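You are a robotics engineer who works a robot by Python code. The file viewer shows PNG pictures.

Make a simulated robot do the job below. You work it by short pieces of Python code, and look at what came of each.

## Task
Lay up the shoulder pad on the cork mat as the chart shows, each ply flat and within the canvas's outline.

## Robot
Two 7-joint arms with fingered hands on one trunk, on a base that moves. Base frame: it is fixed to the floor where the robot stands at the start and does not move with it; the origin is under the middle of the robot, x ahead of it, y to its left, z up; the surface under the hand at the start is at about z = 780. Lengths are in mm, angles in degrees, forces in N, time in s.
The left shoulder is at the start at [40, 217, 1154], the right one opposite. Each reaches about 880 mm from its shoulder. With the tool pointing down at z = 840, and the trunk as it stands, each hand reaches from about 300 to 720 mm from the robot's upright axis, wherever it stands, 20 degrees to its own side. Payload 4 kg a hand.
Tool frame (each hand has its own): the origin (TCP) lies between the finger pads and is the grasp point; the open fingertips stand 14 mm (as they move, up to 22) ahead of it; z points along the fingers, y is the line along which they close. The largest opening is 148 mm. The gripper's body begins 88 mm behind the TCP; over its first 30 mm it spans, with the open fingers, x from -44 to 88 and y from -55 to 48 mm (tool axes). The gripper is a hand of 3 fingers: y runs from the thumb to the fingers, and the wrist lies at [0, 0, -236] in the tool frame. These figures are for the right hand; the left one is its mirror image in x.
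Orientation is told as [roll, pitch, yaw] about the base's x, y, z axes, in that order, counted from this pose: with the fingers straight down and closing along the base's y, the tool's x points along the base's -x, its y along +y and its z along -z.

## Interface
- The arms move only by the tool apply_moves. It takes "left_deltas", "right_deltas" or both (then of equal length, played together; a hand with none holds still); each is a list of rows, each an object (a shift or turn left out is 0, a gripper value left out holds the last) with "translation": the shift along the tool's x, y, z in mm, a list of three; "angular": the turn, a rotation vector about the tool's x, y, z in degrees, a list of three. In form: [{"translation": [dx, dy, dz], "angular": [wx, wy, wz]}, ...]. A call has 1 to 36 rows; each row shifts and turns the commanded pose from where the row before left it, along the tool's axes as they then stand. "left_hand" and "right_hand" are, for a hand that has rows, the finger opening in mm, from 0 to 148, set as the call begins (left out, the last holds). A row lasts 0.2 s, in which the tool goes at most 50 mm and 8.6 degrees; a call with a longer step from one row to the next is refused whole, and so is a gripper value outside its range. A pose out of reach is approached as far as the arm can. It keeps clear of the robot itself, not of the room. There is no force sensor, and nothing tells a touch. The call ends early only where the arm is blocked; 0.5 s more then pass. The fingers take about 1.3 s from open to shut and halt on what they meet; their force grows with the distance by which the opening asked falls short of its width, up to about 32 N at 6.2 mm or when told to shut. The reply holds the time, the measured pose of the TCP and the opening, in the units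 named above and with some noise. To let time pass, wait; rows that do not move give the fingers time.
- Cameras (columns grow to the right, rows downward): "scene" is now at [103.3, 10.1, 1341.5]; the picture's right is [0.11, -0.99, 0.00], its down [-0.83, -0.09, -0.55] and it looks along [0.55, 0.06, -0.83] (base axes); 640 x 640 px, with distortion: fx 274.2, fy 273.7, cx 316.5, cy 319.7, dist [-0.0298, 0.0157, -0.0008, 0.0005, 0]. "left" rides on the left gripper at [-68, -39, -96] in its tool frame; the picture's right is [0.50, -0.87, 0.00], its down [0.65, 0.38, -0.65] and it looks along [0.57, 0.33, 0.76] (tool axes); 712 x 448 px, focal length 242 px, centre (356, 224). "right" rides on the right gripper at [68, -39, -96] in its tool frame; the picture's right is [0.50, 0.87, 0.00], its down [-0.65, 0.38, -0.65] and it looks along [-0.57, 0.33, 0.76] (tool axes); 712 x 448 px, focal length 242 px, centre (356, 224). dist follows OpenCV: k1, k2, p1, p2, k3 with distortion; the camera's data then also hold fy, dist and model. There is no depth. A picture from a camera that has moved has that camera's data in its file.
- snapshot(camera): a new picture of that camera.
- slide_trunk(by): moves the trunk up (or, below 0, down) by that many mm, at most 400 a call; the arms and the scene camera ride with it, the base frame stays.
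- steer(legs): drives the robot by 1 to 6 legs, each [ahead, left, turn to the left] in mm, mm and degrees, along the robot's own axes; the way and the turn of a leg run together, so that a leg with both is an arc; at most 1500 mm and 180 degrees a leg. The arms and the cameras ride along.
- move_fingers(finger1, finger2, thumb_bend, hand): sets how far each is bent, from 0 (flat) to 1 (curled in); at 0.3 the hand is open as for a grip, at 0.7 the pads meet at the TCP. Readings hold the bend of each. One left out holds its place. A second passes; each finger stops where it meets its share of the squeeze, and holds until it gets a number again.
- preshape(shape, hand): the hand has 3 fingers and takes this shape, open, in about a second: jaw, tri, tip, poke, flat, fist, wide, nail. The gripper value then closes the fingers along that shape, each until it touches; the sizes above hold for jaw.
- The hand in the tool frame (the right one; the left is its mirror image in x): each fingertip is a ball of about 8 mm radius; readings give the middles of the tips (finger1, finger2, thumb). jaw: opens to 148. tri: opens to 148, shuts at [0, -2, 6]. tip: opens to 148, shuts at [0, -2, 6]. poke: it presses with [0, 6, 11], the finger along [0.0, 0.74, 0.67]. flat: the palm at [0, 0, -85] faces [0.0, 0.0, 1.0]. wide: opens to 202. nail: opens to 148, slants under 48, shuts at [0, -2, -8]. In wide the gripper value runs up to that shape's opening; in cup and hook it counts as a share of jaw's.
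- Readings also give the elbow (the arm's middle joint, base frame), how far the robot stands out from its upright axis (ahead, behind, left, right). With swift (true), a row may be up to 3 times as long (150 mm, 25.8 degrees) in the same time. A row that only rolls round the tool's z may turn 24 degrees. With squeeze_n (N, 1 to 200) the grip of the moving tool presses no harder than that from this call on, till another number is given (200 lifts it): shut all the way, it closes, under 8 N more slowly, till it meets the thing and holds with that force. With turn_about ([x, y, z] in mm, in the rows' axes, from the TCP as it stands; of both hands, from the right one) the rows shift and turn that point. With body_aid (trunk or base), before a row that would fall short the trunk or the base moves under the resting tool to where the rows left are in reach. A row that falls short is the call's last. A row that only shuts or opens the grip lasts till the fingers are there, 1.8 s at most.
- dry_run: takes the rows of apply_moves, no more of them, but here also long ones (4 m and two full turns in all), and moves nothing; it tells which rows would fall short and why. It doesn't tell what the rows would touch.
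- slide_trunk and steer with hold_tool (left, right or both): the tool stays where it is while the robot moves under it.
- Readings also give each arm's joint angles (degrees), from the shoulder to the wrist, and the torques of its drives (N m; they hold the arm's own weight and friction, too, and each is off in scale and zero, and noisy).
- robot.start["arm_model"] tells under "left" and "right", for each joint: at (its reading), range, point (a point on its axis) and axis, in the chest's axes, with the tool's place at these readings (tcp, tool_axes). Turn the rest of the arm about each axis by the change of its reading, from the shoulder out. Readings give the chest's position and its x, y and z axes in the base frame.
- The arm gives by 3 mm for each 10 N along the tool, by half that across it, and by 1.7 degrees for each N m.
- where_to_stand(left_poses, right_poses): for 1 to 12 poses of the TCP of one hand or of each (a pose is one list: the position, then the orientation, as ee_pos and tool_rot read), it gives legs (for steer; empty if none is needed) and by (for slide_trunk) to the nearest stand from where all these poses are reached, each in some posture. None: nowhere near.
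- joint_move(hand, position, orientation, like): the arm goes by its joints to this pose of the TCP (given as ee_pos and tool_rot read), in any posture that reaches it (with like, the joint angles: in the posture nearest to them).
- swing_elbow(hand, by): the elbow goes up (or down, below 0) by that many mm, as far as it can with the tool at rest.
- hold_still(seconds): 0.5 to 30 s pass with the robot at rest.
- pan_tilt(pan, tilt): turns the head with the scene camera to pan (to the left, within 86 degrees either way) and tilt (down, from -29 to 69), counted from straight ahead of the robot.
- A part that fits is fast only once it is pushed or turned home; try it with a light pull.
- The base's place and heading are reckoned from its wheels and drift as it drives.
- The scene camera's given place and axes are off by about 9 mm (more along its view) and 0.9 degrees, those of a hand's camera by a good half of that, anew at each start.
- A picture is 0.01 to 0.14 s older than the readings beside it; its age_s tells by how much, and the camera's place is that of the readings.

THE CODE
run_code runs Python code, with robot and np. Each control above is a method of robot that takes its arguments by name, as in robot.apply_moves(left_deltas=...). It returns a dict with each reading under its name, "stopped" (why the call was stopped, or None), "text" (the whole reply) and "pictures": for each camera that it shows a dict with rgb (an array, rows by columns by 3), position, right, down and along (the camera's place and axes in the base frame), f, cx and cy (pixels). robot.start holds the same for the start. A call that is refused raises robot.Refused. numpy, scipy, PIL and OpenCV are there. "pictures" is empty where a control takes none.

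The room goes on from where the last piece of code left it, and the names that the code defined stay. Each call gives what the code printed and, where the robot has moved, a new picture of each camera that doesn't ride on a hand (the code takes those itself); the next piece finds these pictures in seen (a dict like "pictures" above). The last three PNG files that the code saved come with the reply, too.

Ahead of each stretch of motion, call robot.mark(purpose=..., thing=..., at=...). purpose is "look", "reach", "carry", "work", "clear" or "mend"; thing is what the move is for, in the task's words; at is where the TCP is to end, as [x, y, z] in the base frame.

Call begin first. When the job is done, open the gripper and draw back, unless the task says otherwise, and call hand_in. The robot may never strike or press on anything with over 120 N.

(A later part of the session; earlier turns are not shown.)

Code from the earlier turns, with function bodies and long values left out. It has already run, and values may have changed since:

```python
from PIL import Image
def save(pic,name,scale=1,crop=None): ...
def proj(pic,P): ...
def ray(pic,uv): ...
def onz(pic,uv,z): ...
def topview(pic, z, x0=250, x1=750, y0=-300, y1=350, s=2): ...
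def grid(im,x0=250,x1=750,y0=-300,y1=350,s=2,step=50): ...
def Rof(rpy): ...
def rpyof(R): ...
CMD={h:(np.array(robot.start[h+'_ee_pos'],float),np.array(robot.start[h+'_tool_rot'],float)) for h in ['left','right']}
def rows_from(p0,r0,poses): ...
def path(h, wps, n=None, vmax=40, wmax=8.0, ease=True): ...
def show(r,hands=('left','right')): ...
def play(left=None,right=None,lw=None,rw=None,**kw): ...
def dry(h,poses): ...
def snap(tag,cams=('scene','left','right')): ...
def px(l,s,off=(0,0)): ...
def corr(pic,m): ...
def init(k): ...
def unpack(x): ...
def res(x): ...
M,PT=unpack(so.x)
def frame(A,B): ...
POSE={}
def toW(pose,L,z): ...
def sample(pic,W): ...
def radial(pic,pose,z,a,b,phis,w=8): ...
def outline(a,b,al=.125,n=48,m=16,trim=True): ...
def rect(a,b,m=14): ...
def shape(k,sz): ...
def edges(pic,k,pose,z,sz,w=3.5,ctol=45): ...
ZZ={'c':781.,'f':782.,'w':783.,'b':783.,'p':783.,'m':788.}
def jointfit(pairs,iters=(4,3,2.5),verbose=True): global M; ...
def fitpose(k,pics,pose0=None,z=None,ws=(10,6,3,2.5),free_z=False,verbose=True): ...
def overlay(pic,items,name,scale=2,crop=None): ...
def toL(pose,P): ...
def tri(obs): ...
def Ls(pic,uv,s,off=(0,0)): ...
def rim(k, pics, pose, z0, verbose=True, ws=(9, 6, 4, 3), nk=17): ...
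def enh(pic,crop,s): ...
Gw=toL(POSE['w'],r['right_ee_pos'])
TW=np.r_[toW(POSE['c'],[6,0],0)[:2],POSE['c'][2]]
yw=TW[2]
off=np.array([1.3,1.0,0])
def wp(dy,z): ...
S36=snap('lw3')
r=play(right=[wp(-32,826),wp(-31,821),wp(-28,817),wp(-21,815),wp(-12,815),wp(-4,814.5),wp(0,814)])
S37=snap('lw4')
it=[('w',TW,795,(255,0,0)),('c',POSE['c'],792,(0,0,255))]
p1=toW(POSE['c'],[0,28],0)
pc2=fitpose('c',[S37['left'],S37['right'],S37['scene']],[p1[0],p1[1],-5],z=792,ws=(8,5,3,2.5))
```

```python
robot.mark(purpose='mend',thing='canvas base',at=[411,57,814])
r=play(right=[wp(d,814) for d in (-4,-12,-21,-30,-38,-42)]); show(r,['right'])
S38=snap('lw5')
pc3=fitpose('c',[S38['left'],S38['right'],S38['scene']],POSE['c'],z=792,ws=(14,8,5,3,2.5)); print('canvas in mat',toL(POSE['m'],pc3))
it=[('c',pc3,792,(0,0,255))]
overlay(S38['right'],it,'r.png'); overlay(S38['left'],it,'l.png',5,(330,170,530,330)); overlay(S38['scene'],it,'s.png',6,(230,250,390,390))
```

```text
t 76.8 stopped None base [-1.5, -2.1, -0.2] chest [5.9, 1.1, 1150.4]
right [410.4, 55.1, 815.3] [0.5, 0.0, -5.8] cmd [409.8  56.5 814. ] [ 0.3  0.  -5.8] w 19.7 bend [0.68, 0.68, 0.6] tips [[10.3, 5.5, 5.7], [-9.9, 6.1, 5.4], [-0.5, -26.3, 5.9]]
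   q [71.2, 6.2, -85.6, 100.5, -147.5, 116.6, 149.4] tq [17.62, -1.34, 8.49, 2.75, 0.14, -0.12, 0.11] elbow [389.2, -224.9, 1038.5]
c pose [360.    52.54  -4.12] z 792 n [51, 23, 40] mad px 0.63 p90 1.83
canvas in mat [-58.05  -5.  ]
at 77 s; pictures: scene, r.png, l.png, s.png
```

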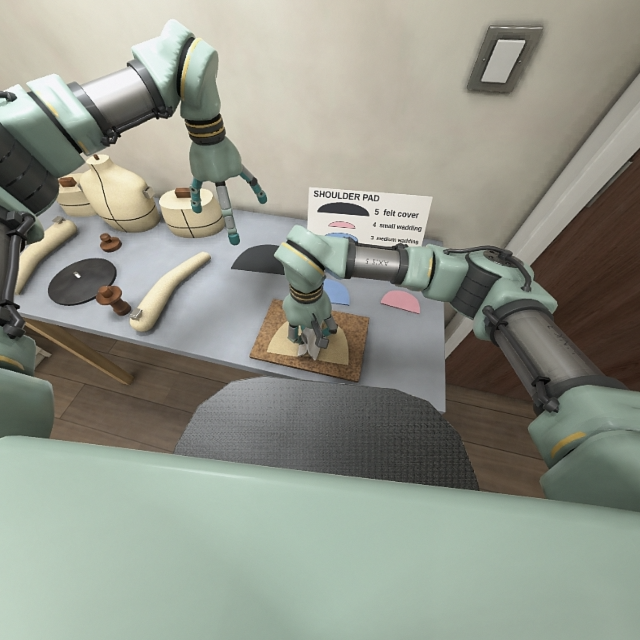

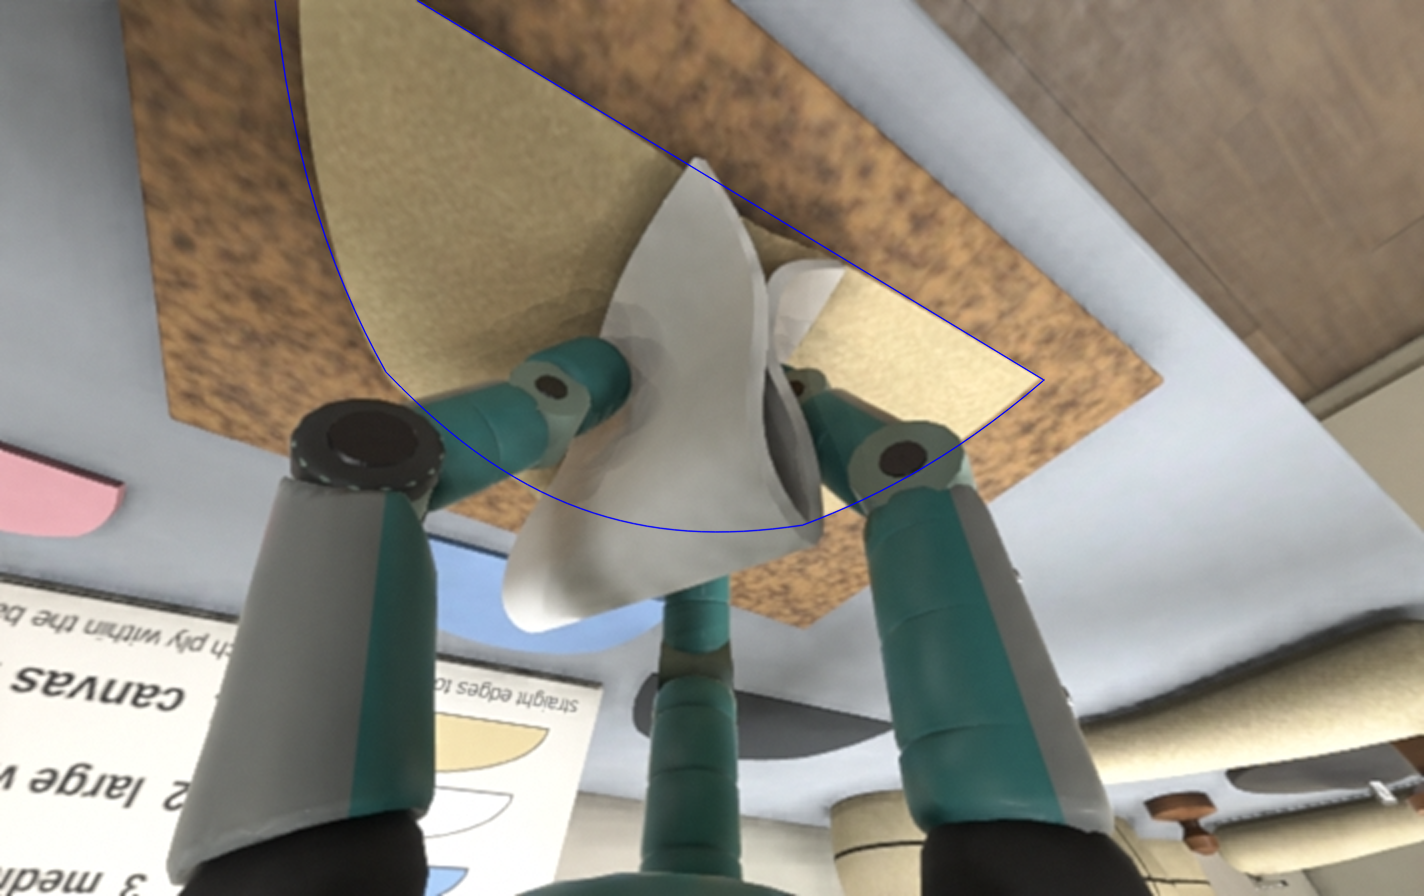

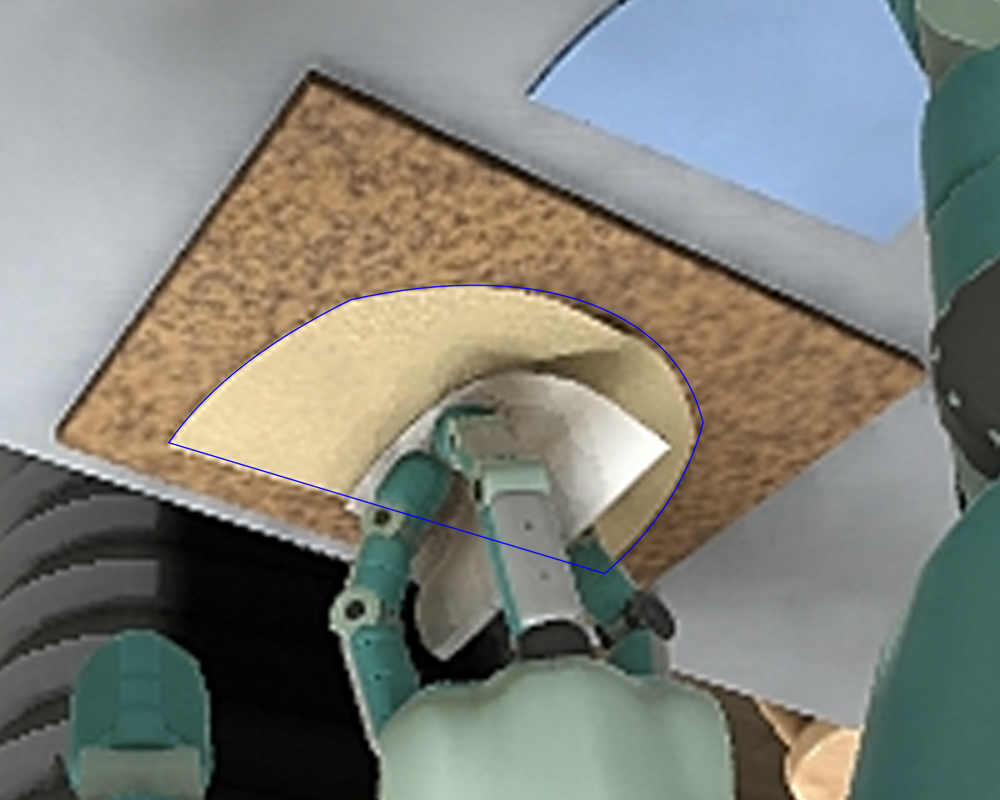

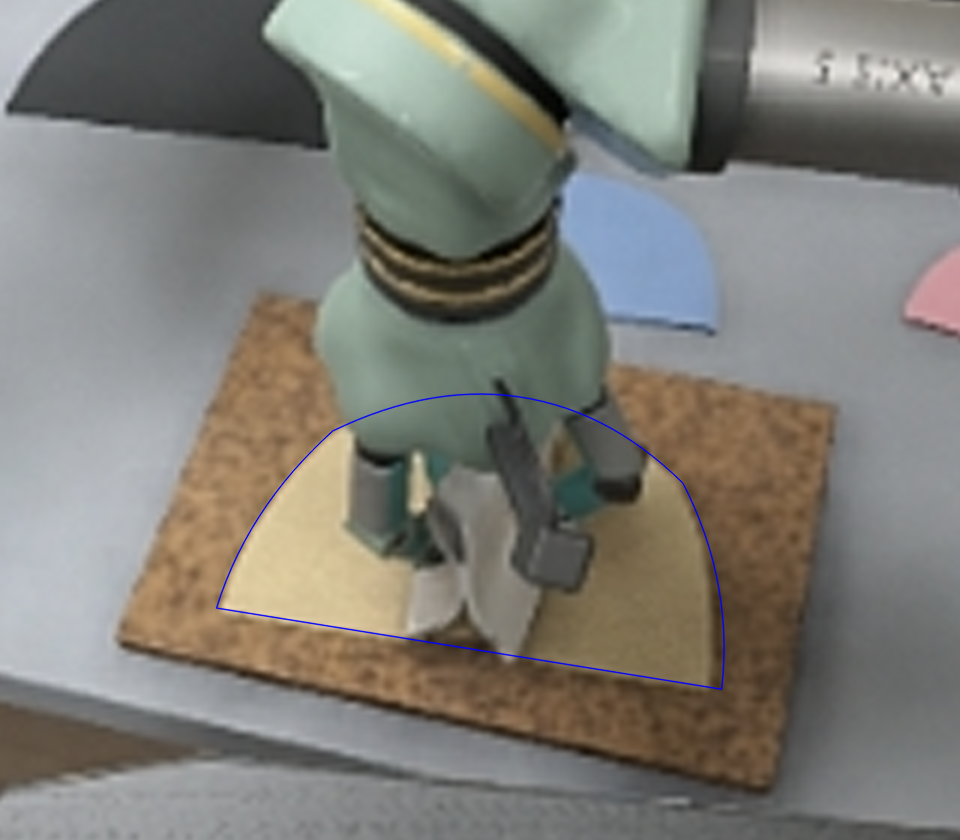

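```python
g=toW(POSE['w'],[45,58],0); yaw=POSE['w'][2]; print(g)
robot.mark(purpose='mend',thing='large wadding',at=[g[0],g[1],798])
p0=CMD['right'][0]
r=play(right=[(p0+[0,2,5],[0.3,0,yw]),(p0+[0,3,14],[0.3,0,yw]),(p0+[0,3,26],[0.3,0,yw]),(p0+[0,2,38],[0.3,0,yw])])
S39=snap('lw6'); save(S39['scene'],'s0.png',6,(230,250,390,390)); save(S39['right'],'r0.png',1.5)
pc4=fitpose('c',[S39['left'],S39['right'],S39['scene']],pc3,z=792,ws=(8,5,3,2.5)); print('canvas in mat',toL(POSE['m'],pc4))
```

```text
[ 356.02 -130.3     0.  ]
c pose [357.31  53.67  -4.27] z 792 n [47, 12, 38] mad px 0.52 p90 1.82
canvas in mat [-60.88  -4.25]
at 78 s; pictures: scene, s0.png, r0.png
```

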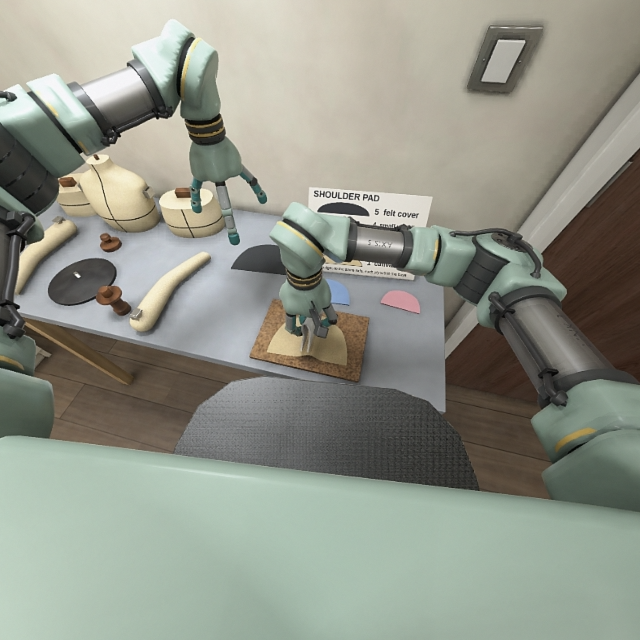

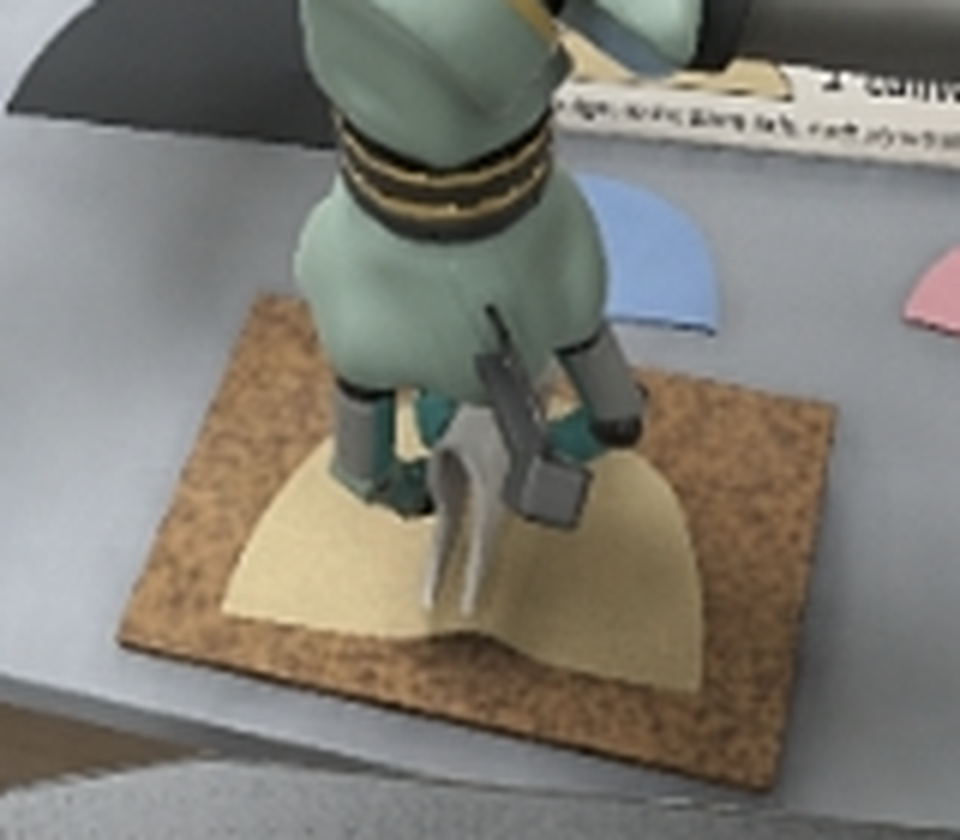

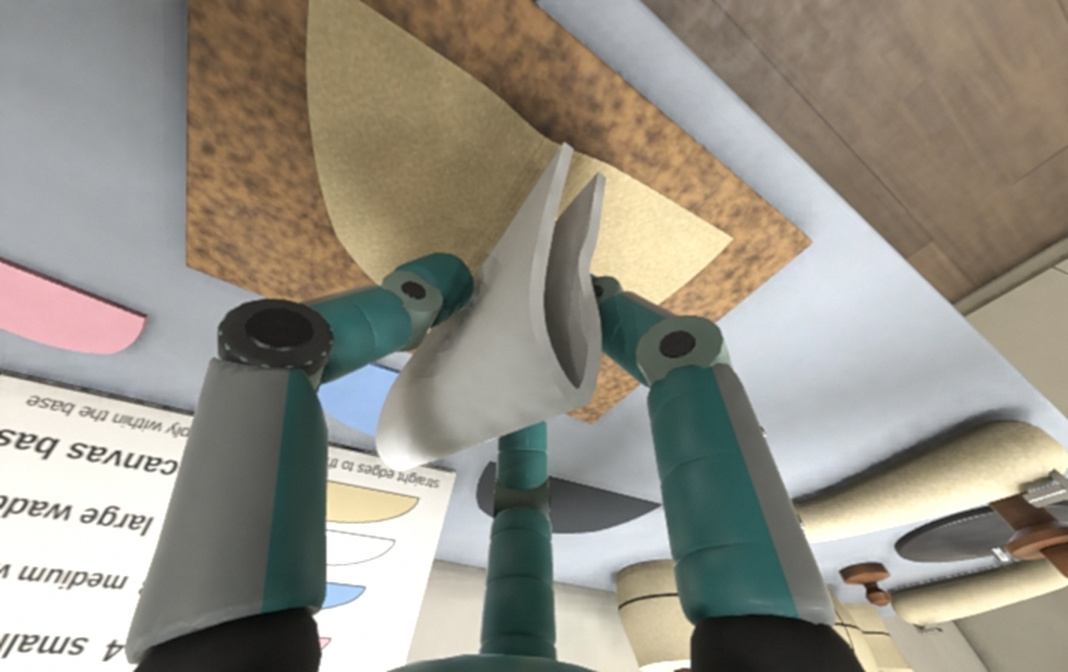

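```python
POSE['c']=pc4.copy()
tcp=np.array(r['right_ee_pos'])
for nm,o in (('thumb tip',[Ls(S39['right'],(567,144),1.5),Ls(S39['scene'],(468,614),6,(230,250))]),
             ('finger tip',[Ls(S39['right'],(600,174),1.5),Ls(S39['scene'],(429,611),6,(230,250))]),
             ('crest near',[Ls(S39['right'],(580,402),1.5),Ls(S39['scene'],(447,443),6,(230,250))])):
    a=tri(o); print(nm,a-tcp)
Rp=path('right',[([398,0,858],[0.3,0,10]),([372,-95,852],[0.3,0,50]),([g[0]+1.3,g[1]+1,835],[0.3,0,yaw])],vmax=22,wmax=6.5)
gx,gy=g[0]+1.3,g[1]+1
Rp+=[([gx,gy,z],[0.3,0,yaw]) for z in (828,821,816)]
r=play(right=Rp); show(r,['right'])
S40=snap('back1'); overlay(S40['right'],[('w',POSE['w'],ZZ['w'],(255,0,0))],'r.png'); save(S40['left'],'l.png',5,(420,200,560,340))
```

```text
thumb tip [-49.58  -5.88 -28.18]
finger tip [-45.57   9.37 -34.88]
crest near [-33.01  -1.02  58.48]
t 82.1 stopped None base [-1.5, -2.1, -0.2] chest [6.2, -0.1, 1151.8]
right [356.5, -130.5, 815.6] [0.2, 0.1, 67.0] cmd [ 357.3 -129.3  816. ] [ 0.3  0.  67.2] w 19.7 bend [0.68, 0.68, 0.6] tips [[10.3, 5.5, 5.7], [-9.9, 6.1, 5.4], [-0.5, -26.3, 5.9]]
   q [79.6, 36.0, -98.7, 129.5, -137.4, 101.2, 86.6] tq [15.38, 0.14, 8.03, 2.18, -0.04, -0.14, 0.23] elbow [347.5, -409.1, 1091.6]
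at 82 s; pictures: scene, r.png, l.png
```

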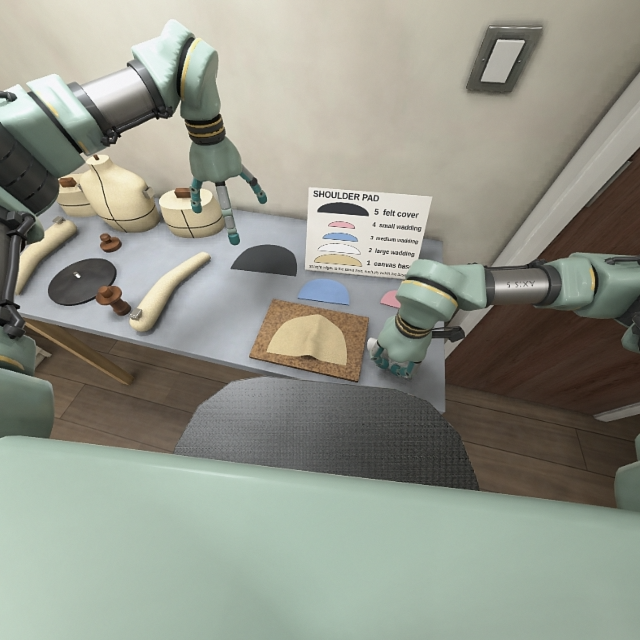

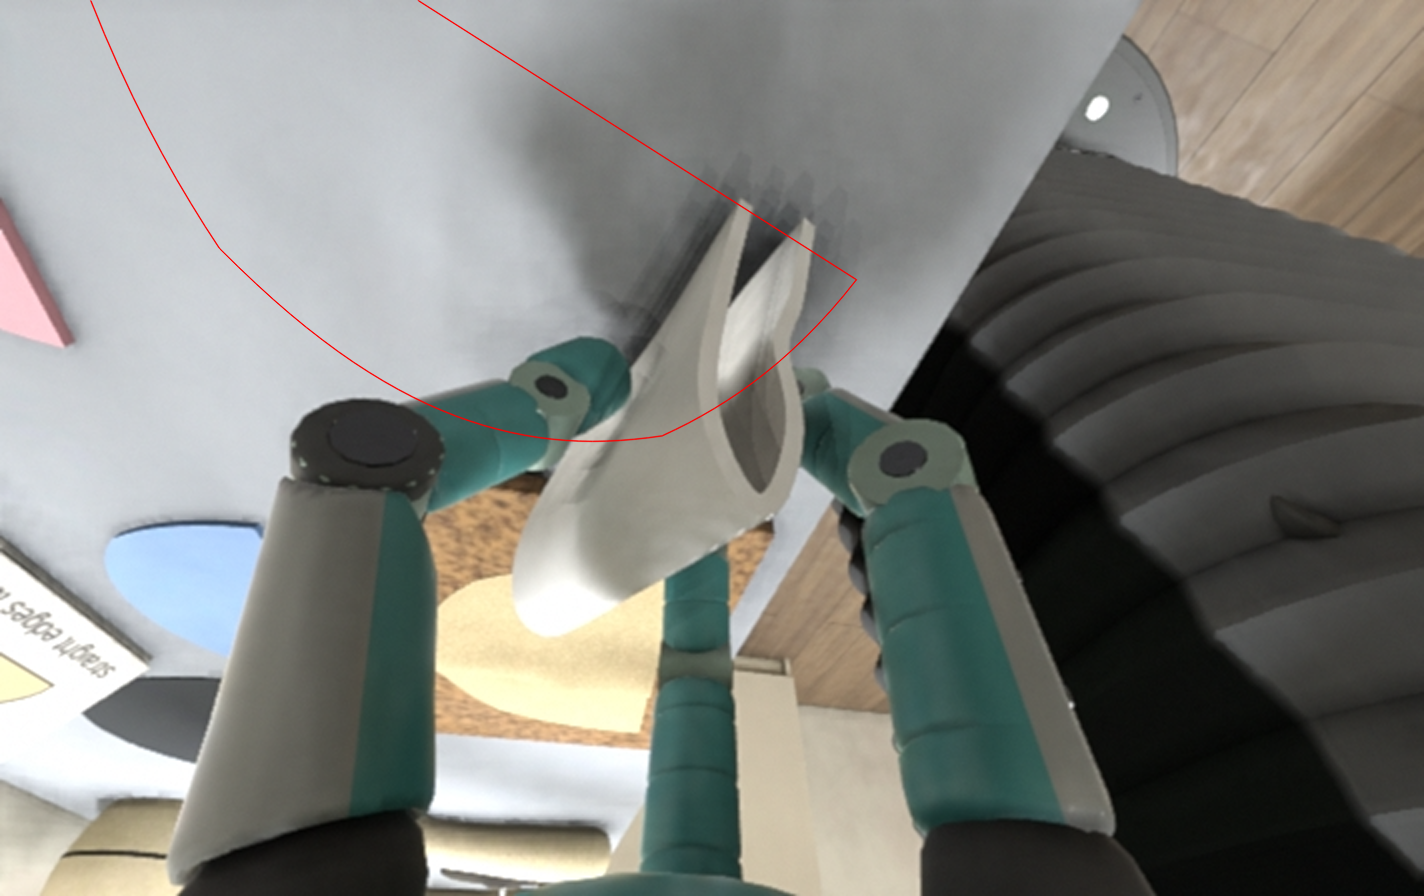

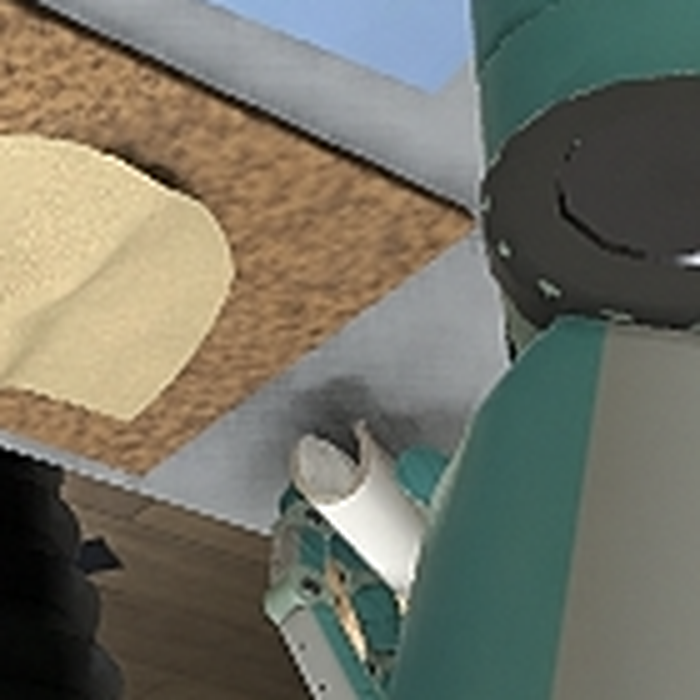

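```python
r=robot.move_fingers(thumb_bend=0.47,hand='right'); show(r,['right'])
S41=snap('back2'); overlay(S41['right'],[('w',POSE['w'],ZZ['w'],(255,0,0))],'r.png'); save(S41['left'],'l.png',5,(420,200,560,340))
```

```text
t 82.9 stopped None base [-1.5, -2.1, -0.2] chest [6.2, 0.0, 1151.8]
right [356.5, -130.3, 815.6] [0.2, 0.1, 67.0] cmd [ 357.3 -129.3  816. ] [ 0.3  0.  67.2] w 42.9 bend [0.68, 0.68, 0.47] tips [[10.3, 5.5, 5.7], [-9.9, 6.1, 5.4], [0.1, -50.9, 5.7]]
   q [79.6, 36.0, -98.7, 129.5, -137.4, 101.2, 86.6] tq [15.91, 0.49, 8.0, 2.49, 0.02, -0.2, 0.16] elbow [347.5, -409.1, 1091.6]
at 83 s; pictures: scene, r.png, l.png
```

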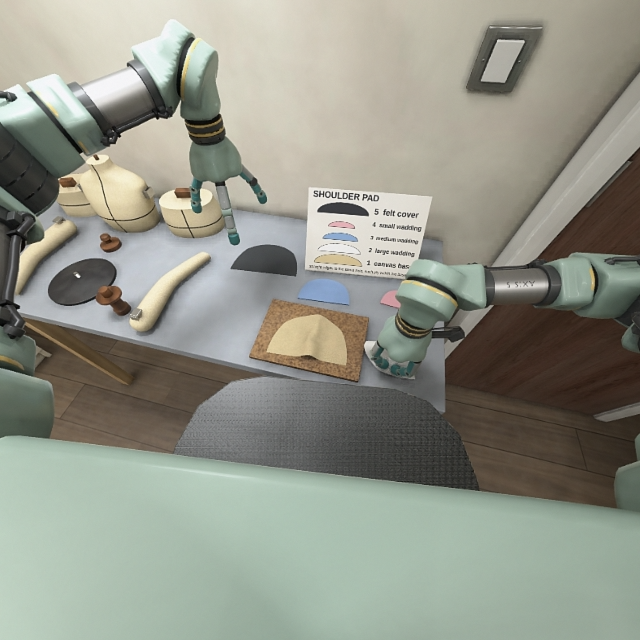

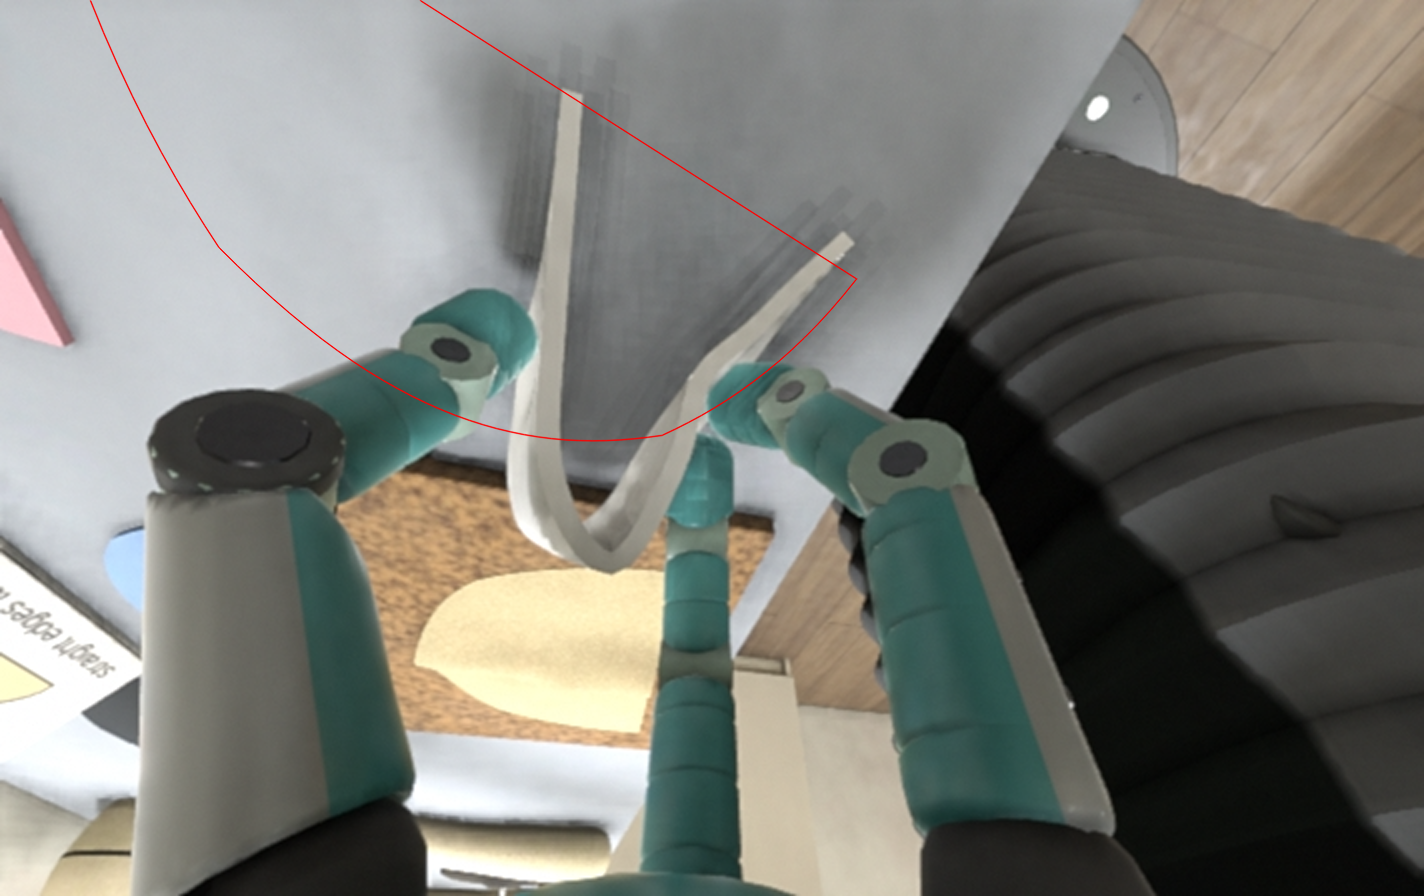

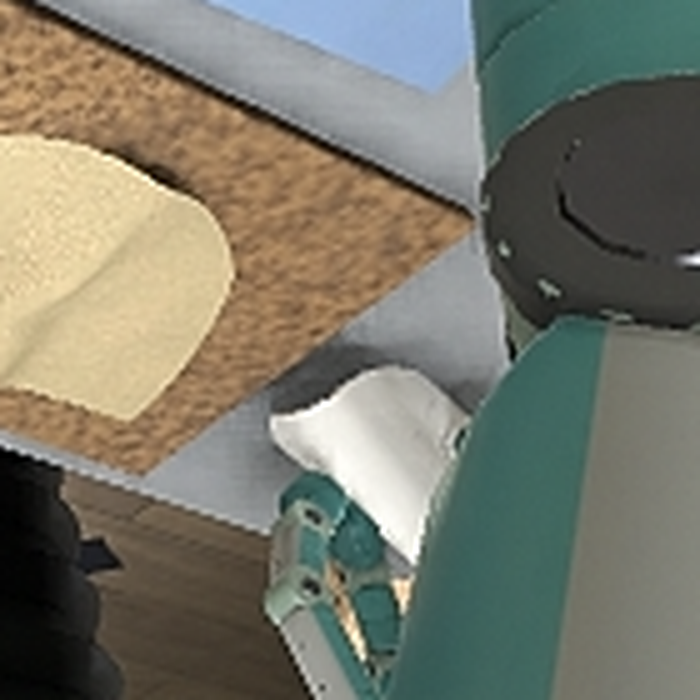

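```python
r=robot.move_fingers(thumb_bend=0.30,hand='right'); show(r,['right'])
S42=snap('back3'); overlay(S42['right'],[('w',POSE['w'],ZZ['w'],(255,0,0))],'r.png'); save(S42['left'],'l.png',5,(420,200,560,340)); save(S42['scene'],'s.png',6,(330,280,460,410))
```

```text
t 84.3 stopped None base [-1.5, -2.1, -0.2] chest [6.2, 0.0, 1151.8]
right [356.5, -130.3, 815.6] [0.2, 0.1, 67.0] cmd [ 357.3 -129.3  816. ] [ 0.3  0.  67.2] w 75.5 bend [0.68, 0.68, 0.31] tips [[10.3, 5.5, 5.7], [-9.9, 6.1, 5.4], [-0.3, -84.0, 5.9]]
   q [79.6, 36.0, -98.7, 129.5, -137.4, 101.2, 86.6] tq [15.76, 0.74, 7.93, 2.48, 0.0, -0.21, 0.16] elbow [347.5, -409.1, 1091.6]
at 84 s; pictures: scene, r.png, l.png, s.png
```

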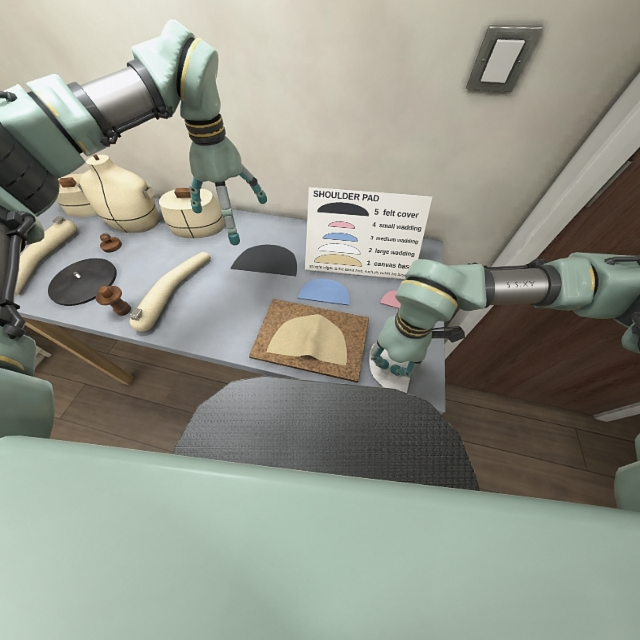

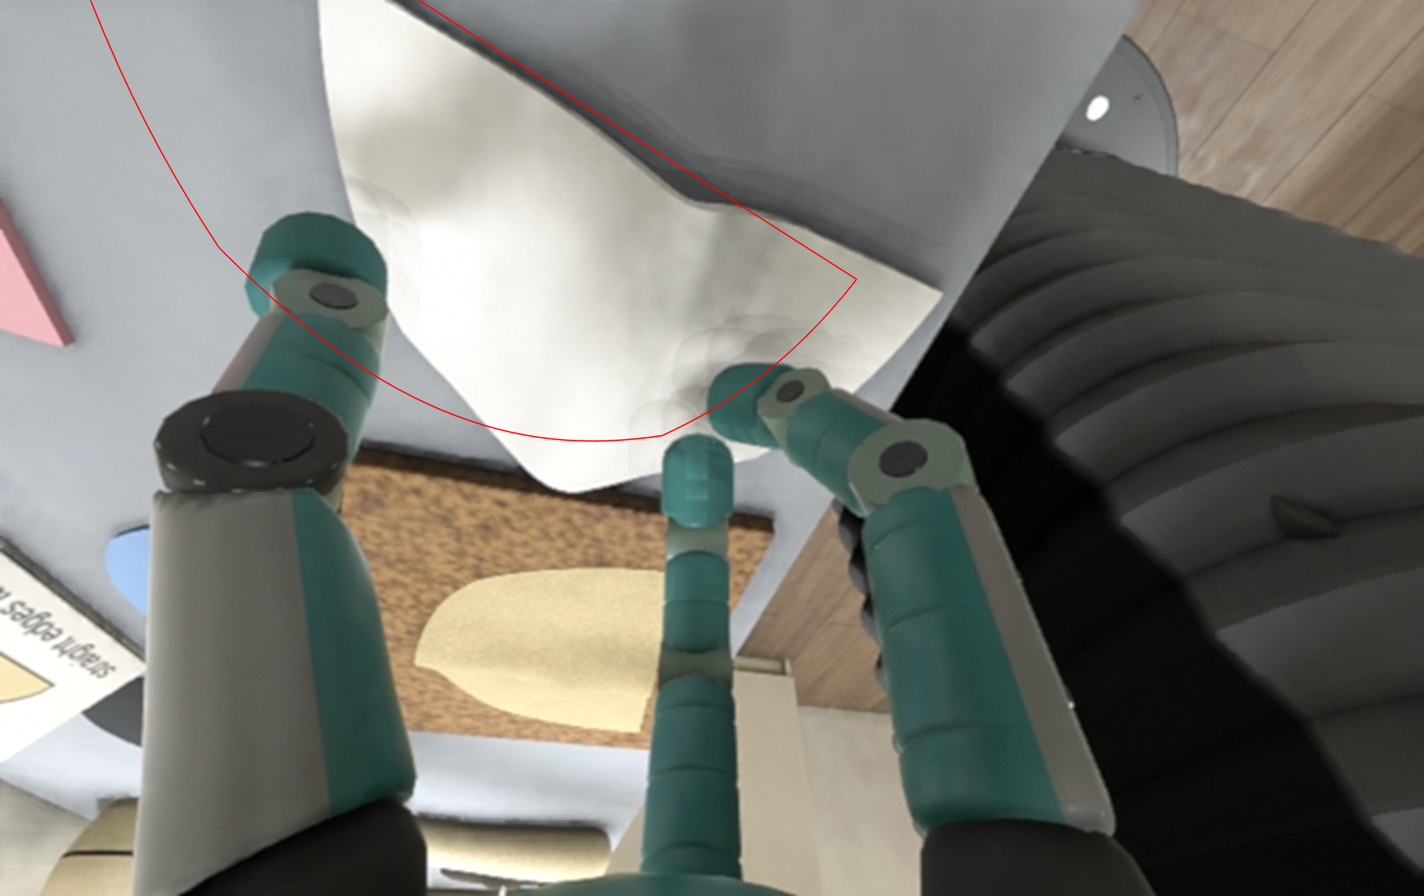

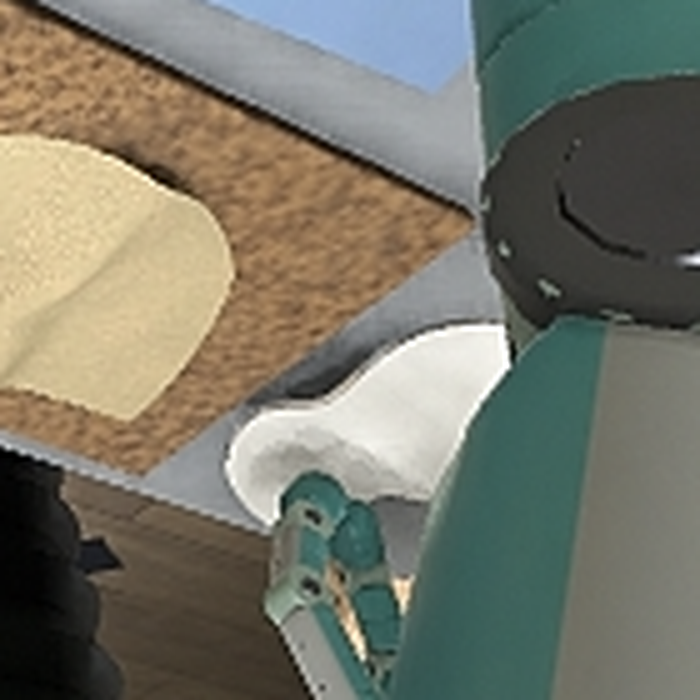

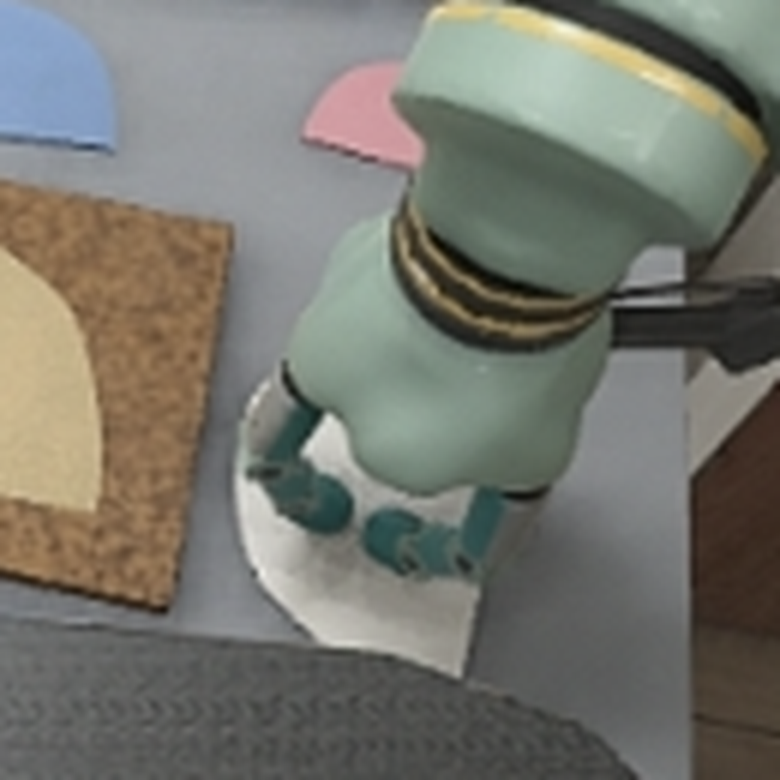

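```python
a1=onz(corr(S42['right'],M['right']),[(470,146.3)],784.5)[0]; print('near corner',a1)
a2=tri([Ls(S42['right'],(570,492),2),Ls(S42['left'],(328,402),5,(420,200))]); print('crest far',a2)
a3=tri([Ls(S42['right'],(700,205),2),Ls(S42['left'],(398,496),5,(420,200))]); print('crest near',a3)
a4=onz(corr(S42['right'],M['right']),[(192,0)],784.5)[0]; print('edge pt',a4)
kw2=dict(x0=260,x1=500,y0=-260,y1=-50,s=3)
Image.fromarray(np.hstack([grid(topview(corr(S42[c],M[c]),784.5,**kw2),**kw2) for c in ('right','left')])).save('t.png')
```

```text
near corner [ 291.26 -160.96  784.5 ]
crest far [393.42 -88.05 799.22]
crest near [ 351.98 -172.02  790.91]
edge pt [ 422.32 -203.3   784.5 ]
at 84 s; pictures: t.png
```

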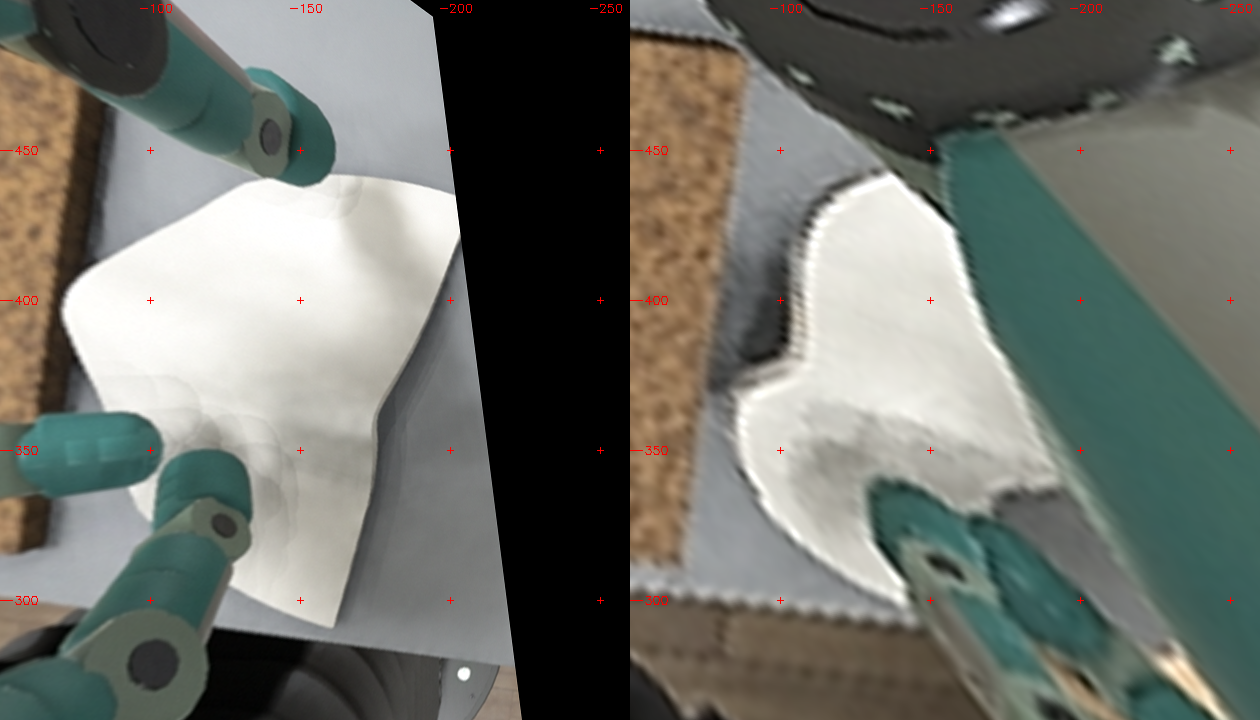

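```python
POSE['w']=np.array([362.5,-184.5,71.8]); yaw=71.8
g=toW(POSE['w'],[42,41],0); gx,gy=g[0]+1.2,g[1]+.5
robot.mark(purpose='mend',thing='large wadding',at=[g[0],g[1],798])
r=play(right=path('right',[([gx,gy,810],[0.4,0,yaw])],n=2)+[([gx,gy,z],[0.4,0,yaw]) for z in (803,797,793)]); show(r,['right'])
S43=snap('touchw2',('right','left')); T43=np.array(r['right_ee_pos'])
overlay(S43['right'],[('w',POSE['w'],ZZ['w'],(255,0,0))],'r0.png',2)
for b in (0.41,0.51,0.60):
    r=robot.move_fingers(thumb_bend=b,hand='right')
show(r,['right'])
S44=snap('pw4',('right','left')); overlay(S44['right'],[('w',POSE['w'],ZZ['w'],(255,0,0))],'r.png',2); save(S44['left'],'l.png',5,(420,200,560,340))
```

```text
t 85.6 stopped None base [-1.5, -2.1, -0.2] chest [4.3, 0.7, 1152.0]
right [337.0, -130.4, 795.5] [0.2, 0.0, 71.8] cmd [ 337.9 -131.3  793. ] [ 0.4  0.  71.8] w 76.0 bend [0.68, 0.68, 0.31] tips [[10.3, 5.5, 5.7], [-9.9, 6.1, 5.4], [0.0, -84.6, 5.0]]
   q [77.3, 36.1, -101.4, 131.9, -141.1, 99.9, 85.5] tq [12.55, 0.5, 5.71, 1.33, -0.24, -0.4, 0.11] elbow [346.4, -407.0, 1075.1]
t 88.3 stopped None base [-1.5, -2.1, -0.2] chest [4.7, 0.6, 1151.9]
right [336.8, -131.0, 796.2] [0.0, 0.0, 71.8] cmd [ 337.9 -131.3  793. ] [ 0.4  0.  71.8] w 19.7 bend [0.68, 0.68, 0.6] tips [[10.3, 5.5, 5.7], [-9.9, 6.1, 5.4], [0.7, -27.0, 6.1]]
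   q [77.4, 36.0, -101.5, 131.9, -141.3, 99.9, 85.5] tq [12.08, 0.94, 5.32, 1.83, 0.1, -0.32, 0.16] elbow [346.0, -407.2, 1078.7]
at 88 s; pictures: scene, r0.png, r.png, l.png
```

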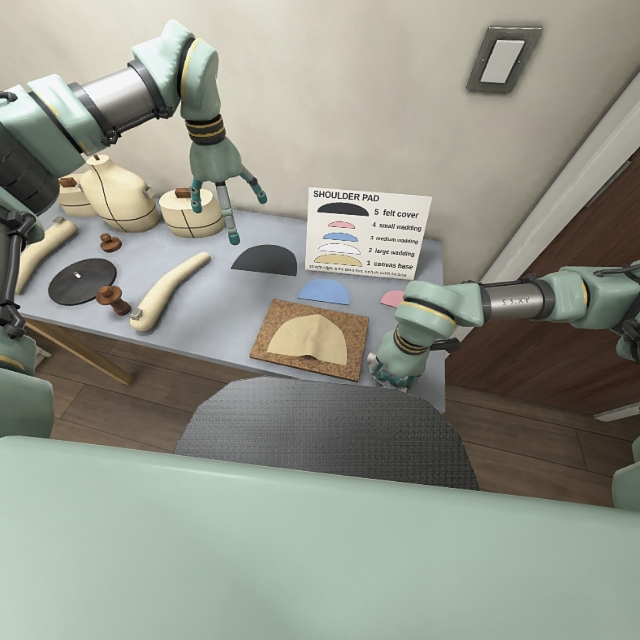

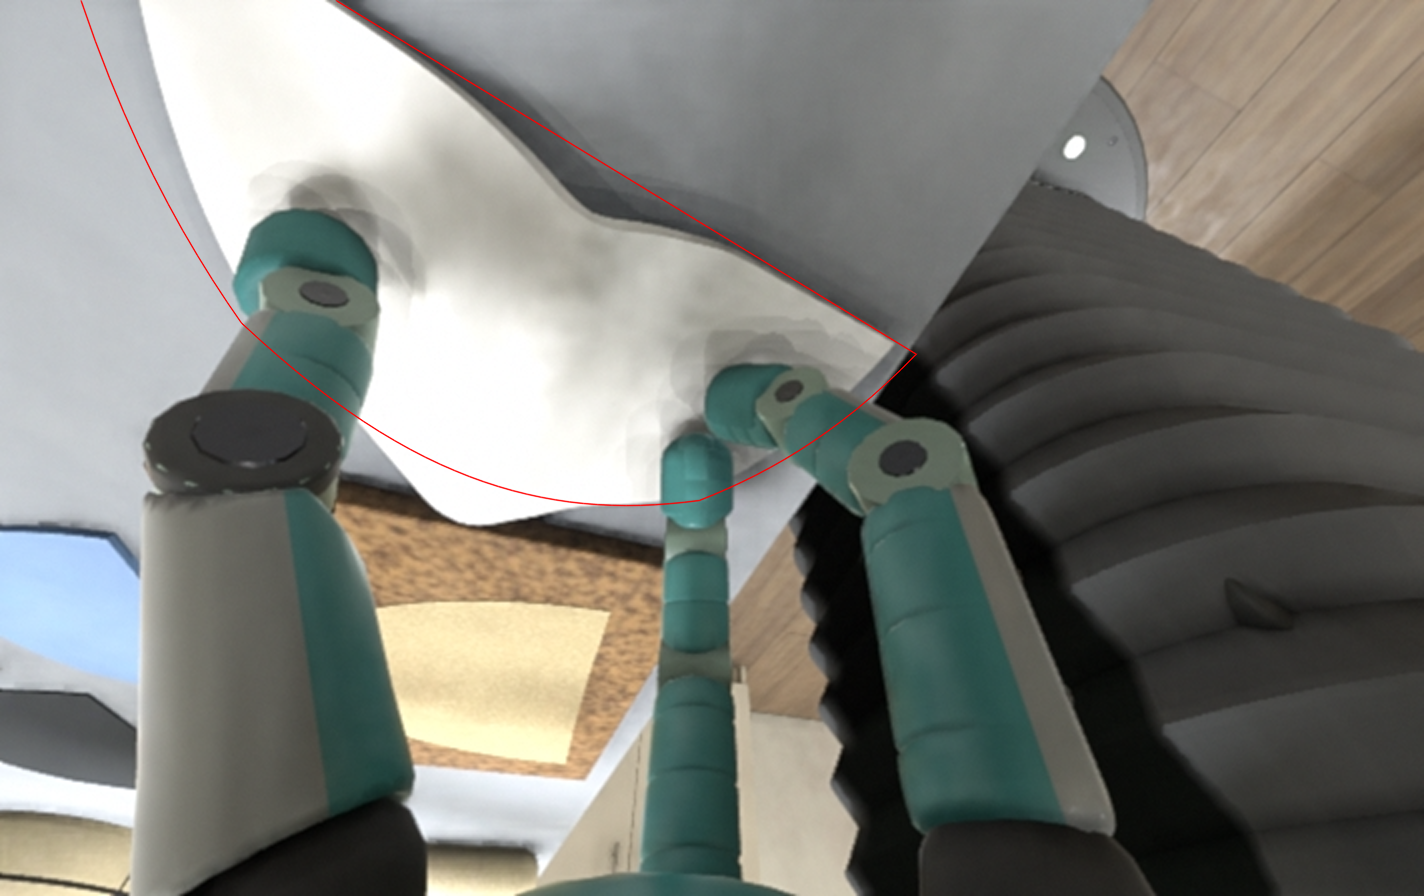

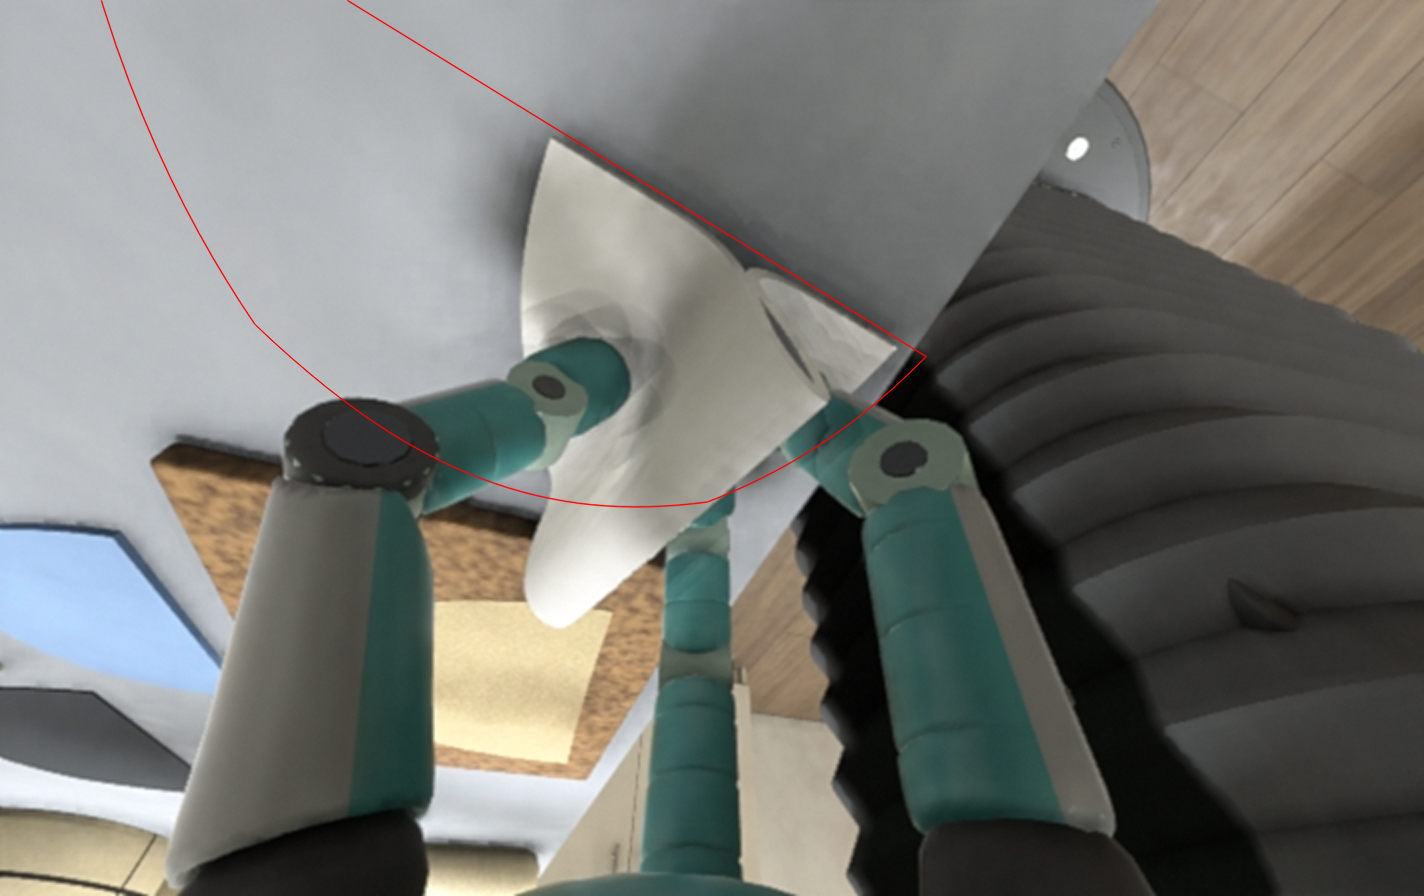

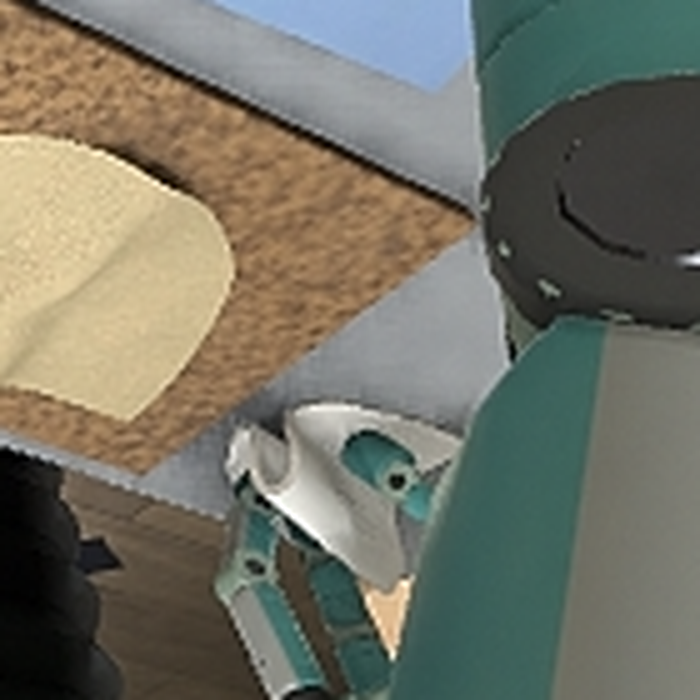

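```python
cn=onz(corr(S43['right'],M['right']),[(447.3,171.3)],784.5)[0]
rel=toL(np.r_[T43[:2],71.8],cn); print('finger-side corner in hand frame',rel)
Gw=np.array([0,83])-rel; print('grip local',Gw)
r=robot.move_fingers(thumb_bend=0.68,hand='right'); show(r,['right'])
S45=snap('pw5',('right',)); save(S45['right'],'r0.png',1.5)
TW=np.r_[toW(POSE['c'],[7,0],0)[:2],POSE['c'][2]]; yw=TW[2]
tw=toW(TW,Gw,0); print(TW,tw)
off=np.array([0.6,0.8,0])
robot.mark(purpose='carry',thing='large wadding',at=[tw[0],tw[1],807])
Rp=[([gx,gy,z],[0.3,0,yaw]) for z in (799,808,821)]
save_cmd=CMD['right']; CMD['right']=(np.array(Rp[-1][0]),np.array(Rp[-1][1]))
Rp+=path('right',[([gx+6,gy+10,856],[0.3,0,66]),([375,-45,876],[0.3,0,35]),([402,60,876],[0.3,0,4]),(np.r_[tw[:2],866]+off,[0.3,0,yw])],vmax=26,wmax=7)
CMD['right']=save_cmd
r=play(right=Rp); show(r,['right'])
S46=snap('cw2'); it=[('w',TW,795,(255,0,0))]
overlay(S46['right'],it,'r.png'); overlay(S46['scene'],it,'s.png',6,(230,250,390,390))
```

```text
finger-side corner in hand frame [-42.96  35.46]
grip local [42.96 47.54]
t 89.2 stopped None base [-1.5, -2.1, -0.2] chest [4.1, -0.0, 1152.4]
right [337.7, -132.0, 796.8] [-0.1, -0.1, 71.8] cmd [ 337.9 -131.3  793. ] [ 0.4  0.  71.8] w 8.2 bend [0.68, 0.68, 0.67] tips [[10.4, 7.4, 6.2], [-9.4, 6.8, 6.0], [-0.1, -14.5, 5.6]]
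   q [77.5, 36.0, -101.5, 131.9, -141.4, 100.0, 85.5] tq [11.68, 0.64, 4.99, 2.29, 0.3, -0.31, 0.18] elbow [341.8, -406.6, 1078.5]
[364.29  53.15  -4.27] [410.66  97.36   0.  ]
t 93.5 stopped None base [-1.5, -2.1, -0.2] chest [4.5, 2.3, 1150.5]
right [410.5, 96.8, 866.6] [0.4, -0.3, -4.4] cmd [411.3  98.2 866. ] [ 0.3  0.  -4.3] w 8.1 bend [0.67, 0.68, 0.67] tips [[10.4, 7.4, 6.2], [-9.4, 6.8, 6.0], [-0.1, -14.5, 5.6]]
   q [77.6, -0.5, -84.0, 95.6, -143.0, 119.4, 148.3] tq [17.94, -1.15, 8.74, 2.4, 0.05, -0.27, 0.16] elbow [399.4, -183.5, 1075.8]
at 93 s; pictures: scene, r0.png, r.png, s.png
```

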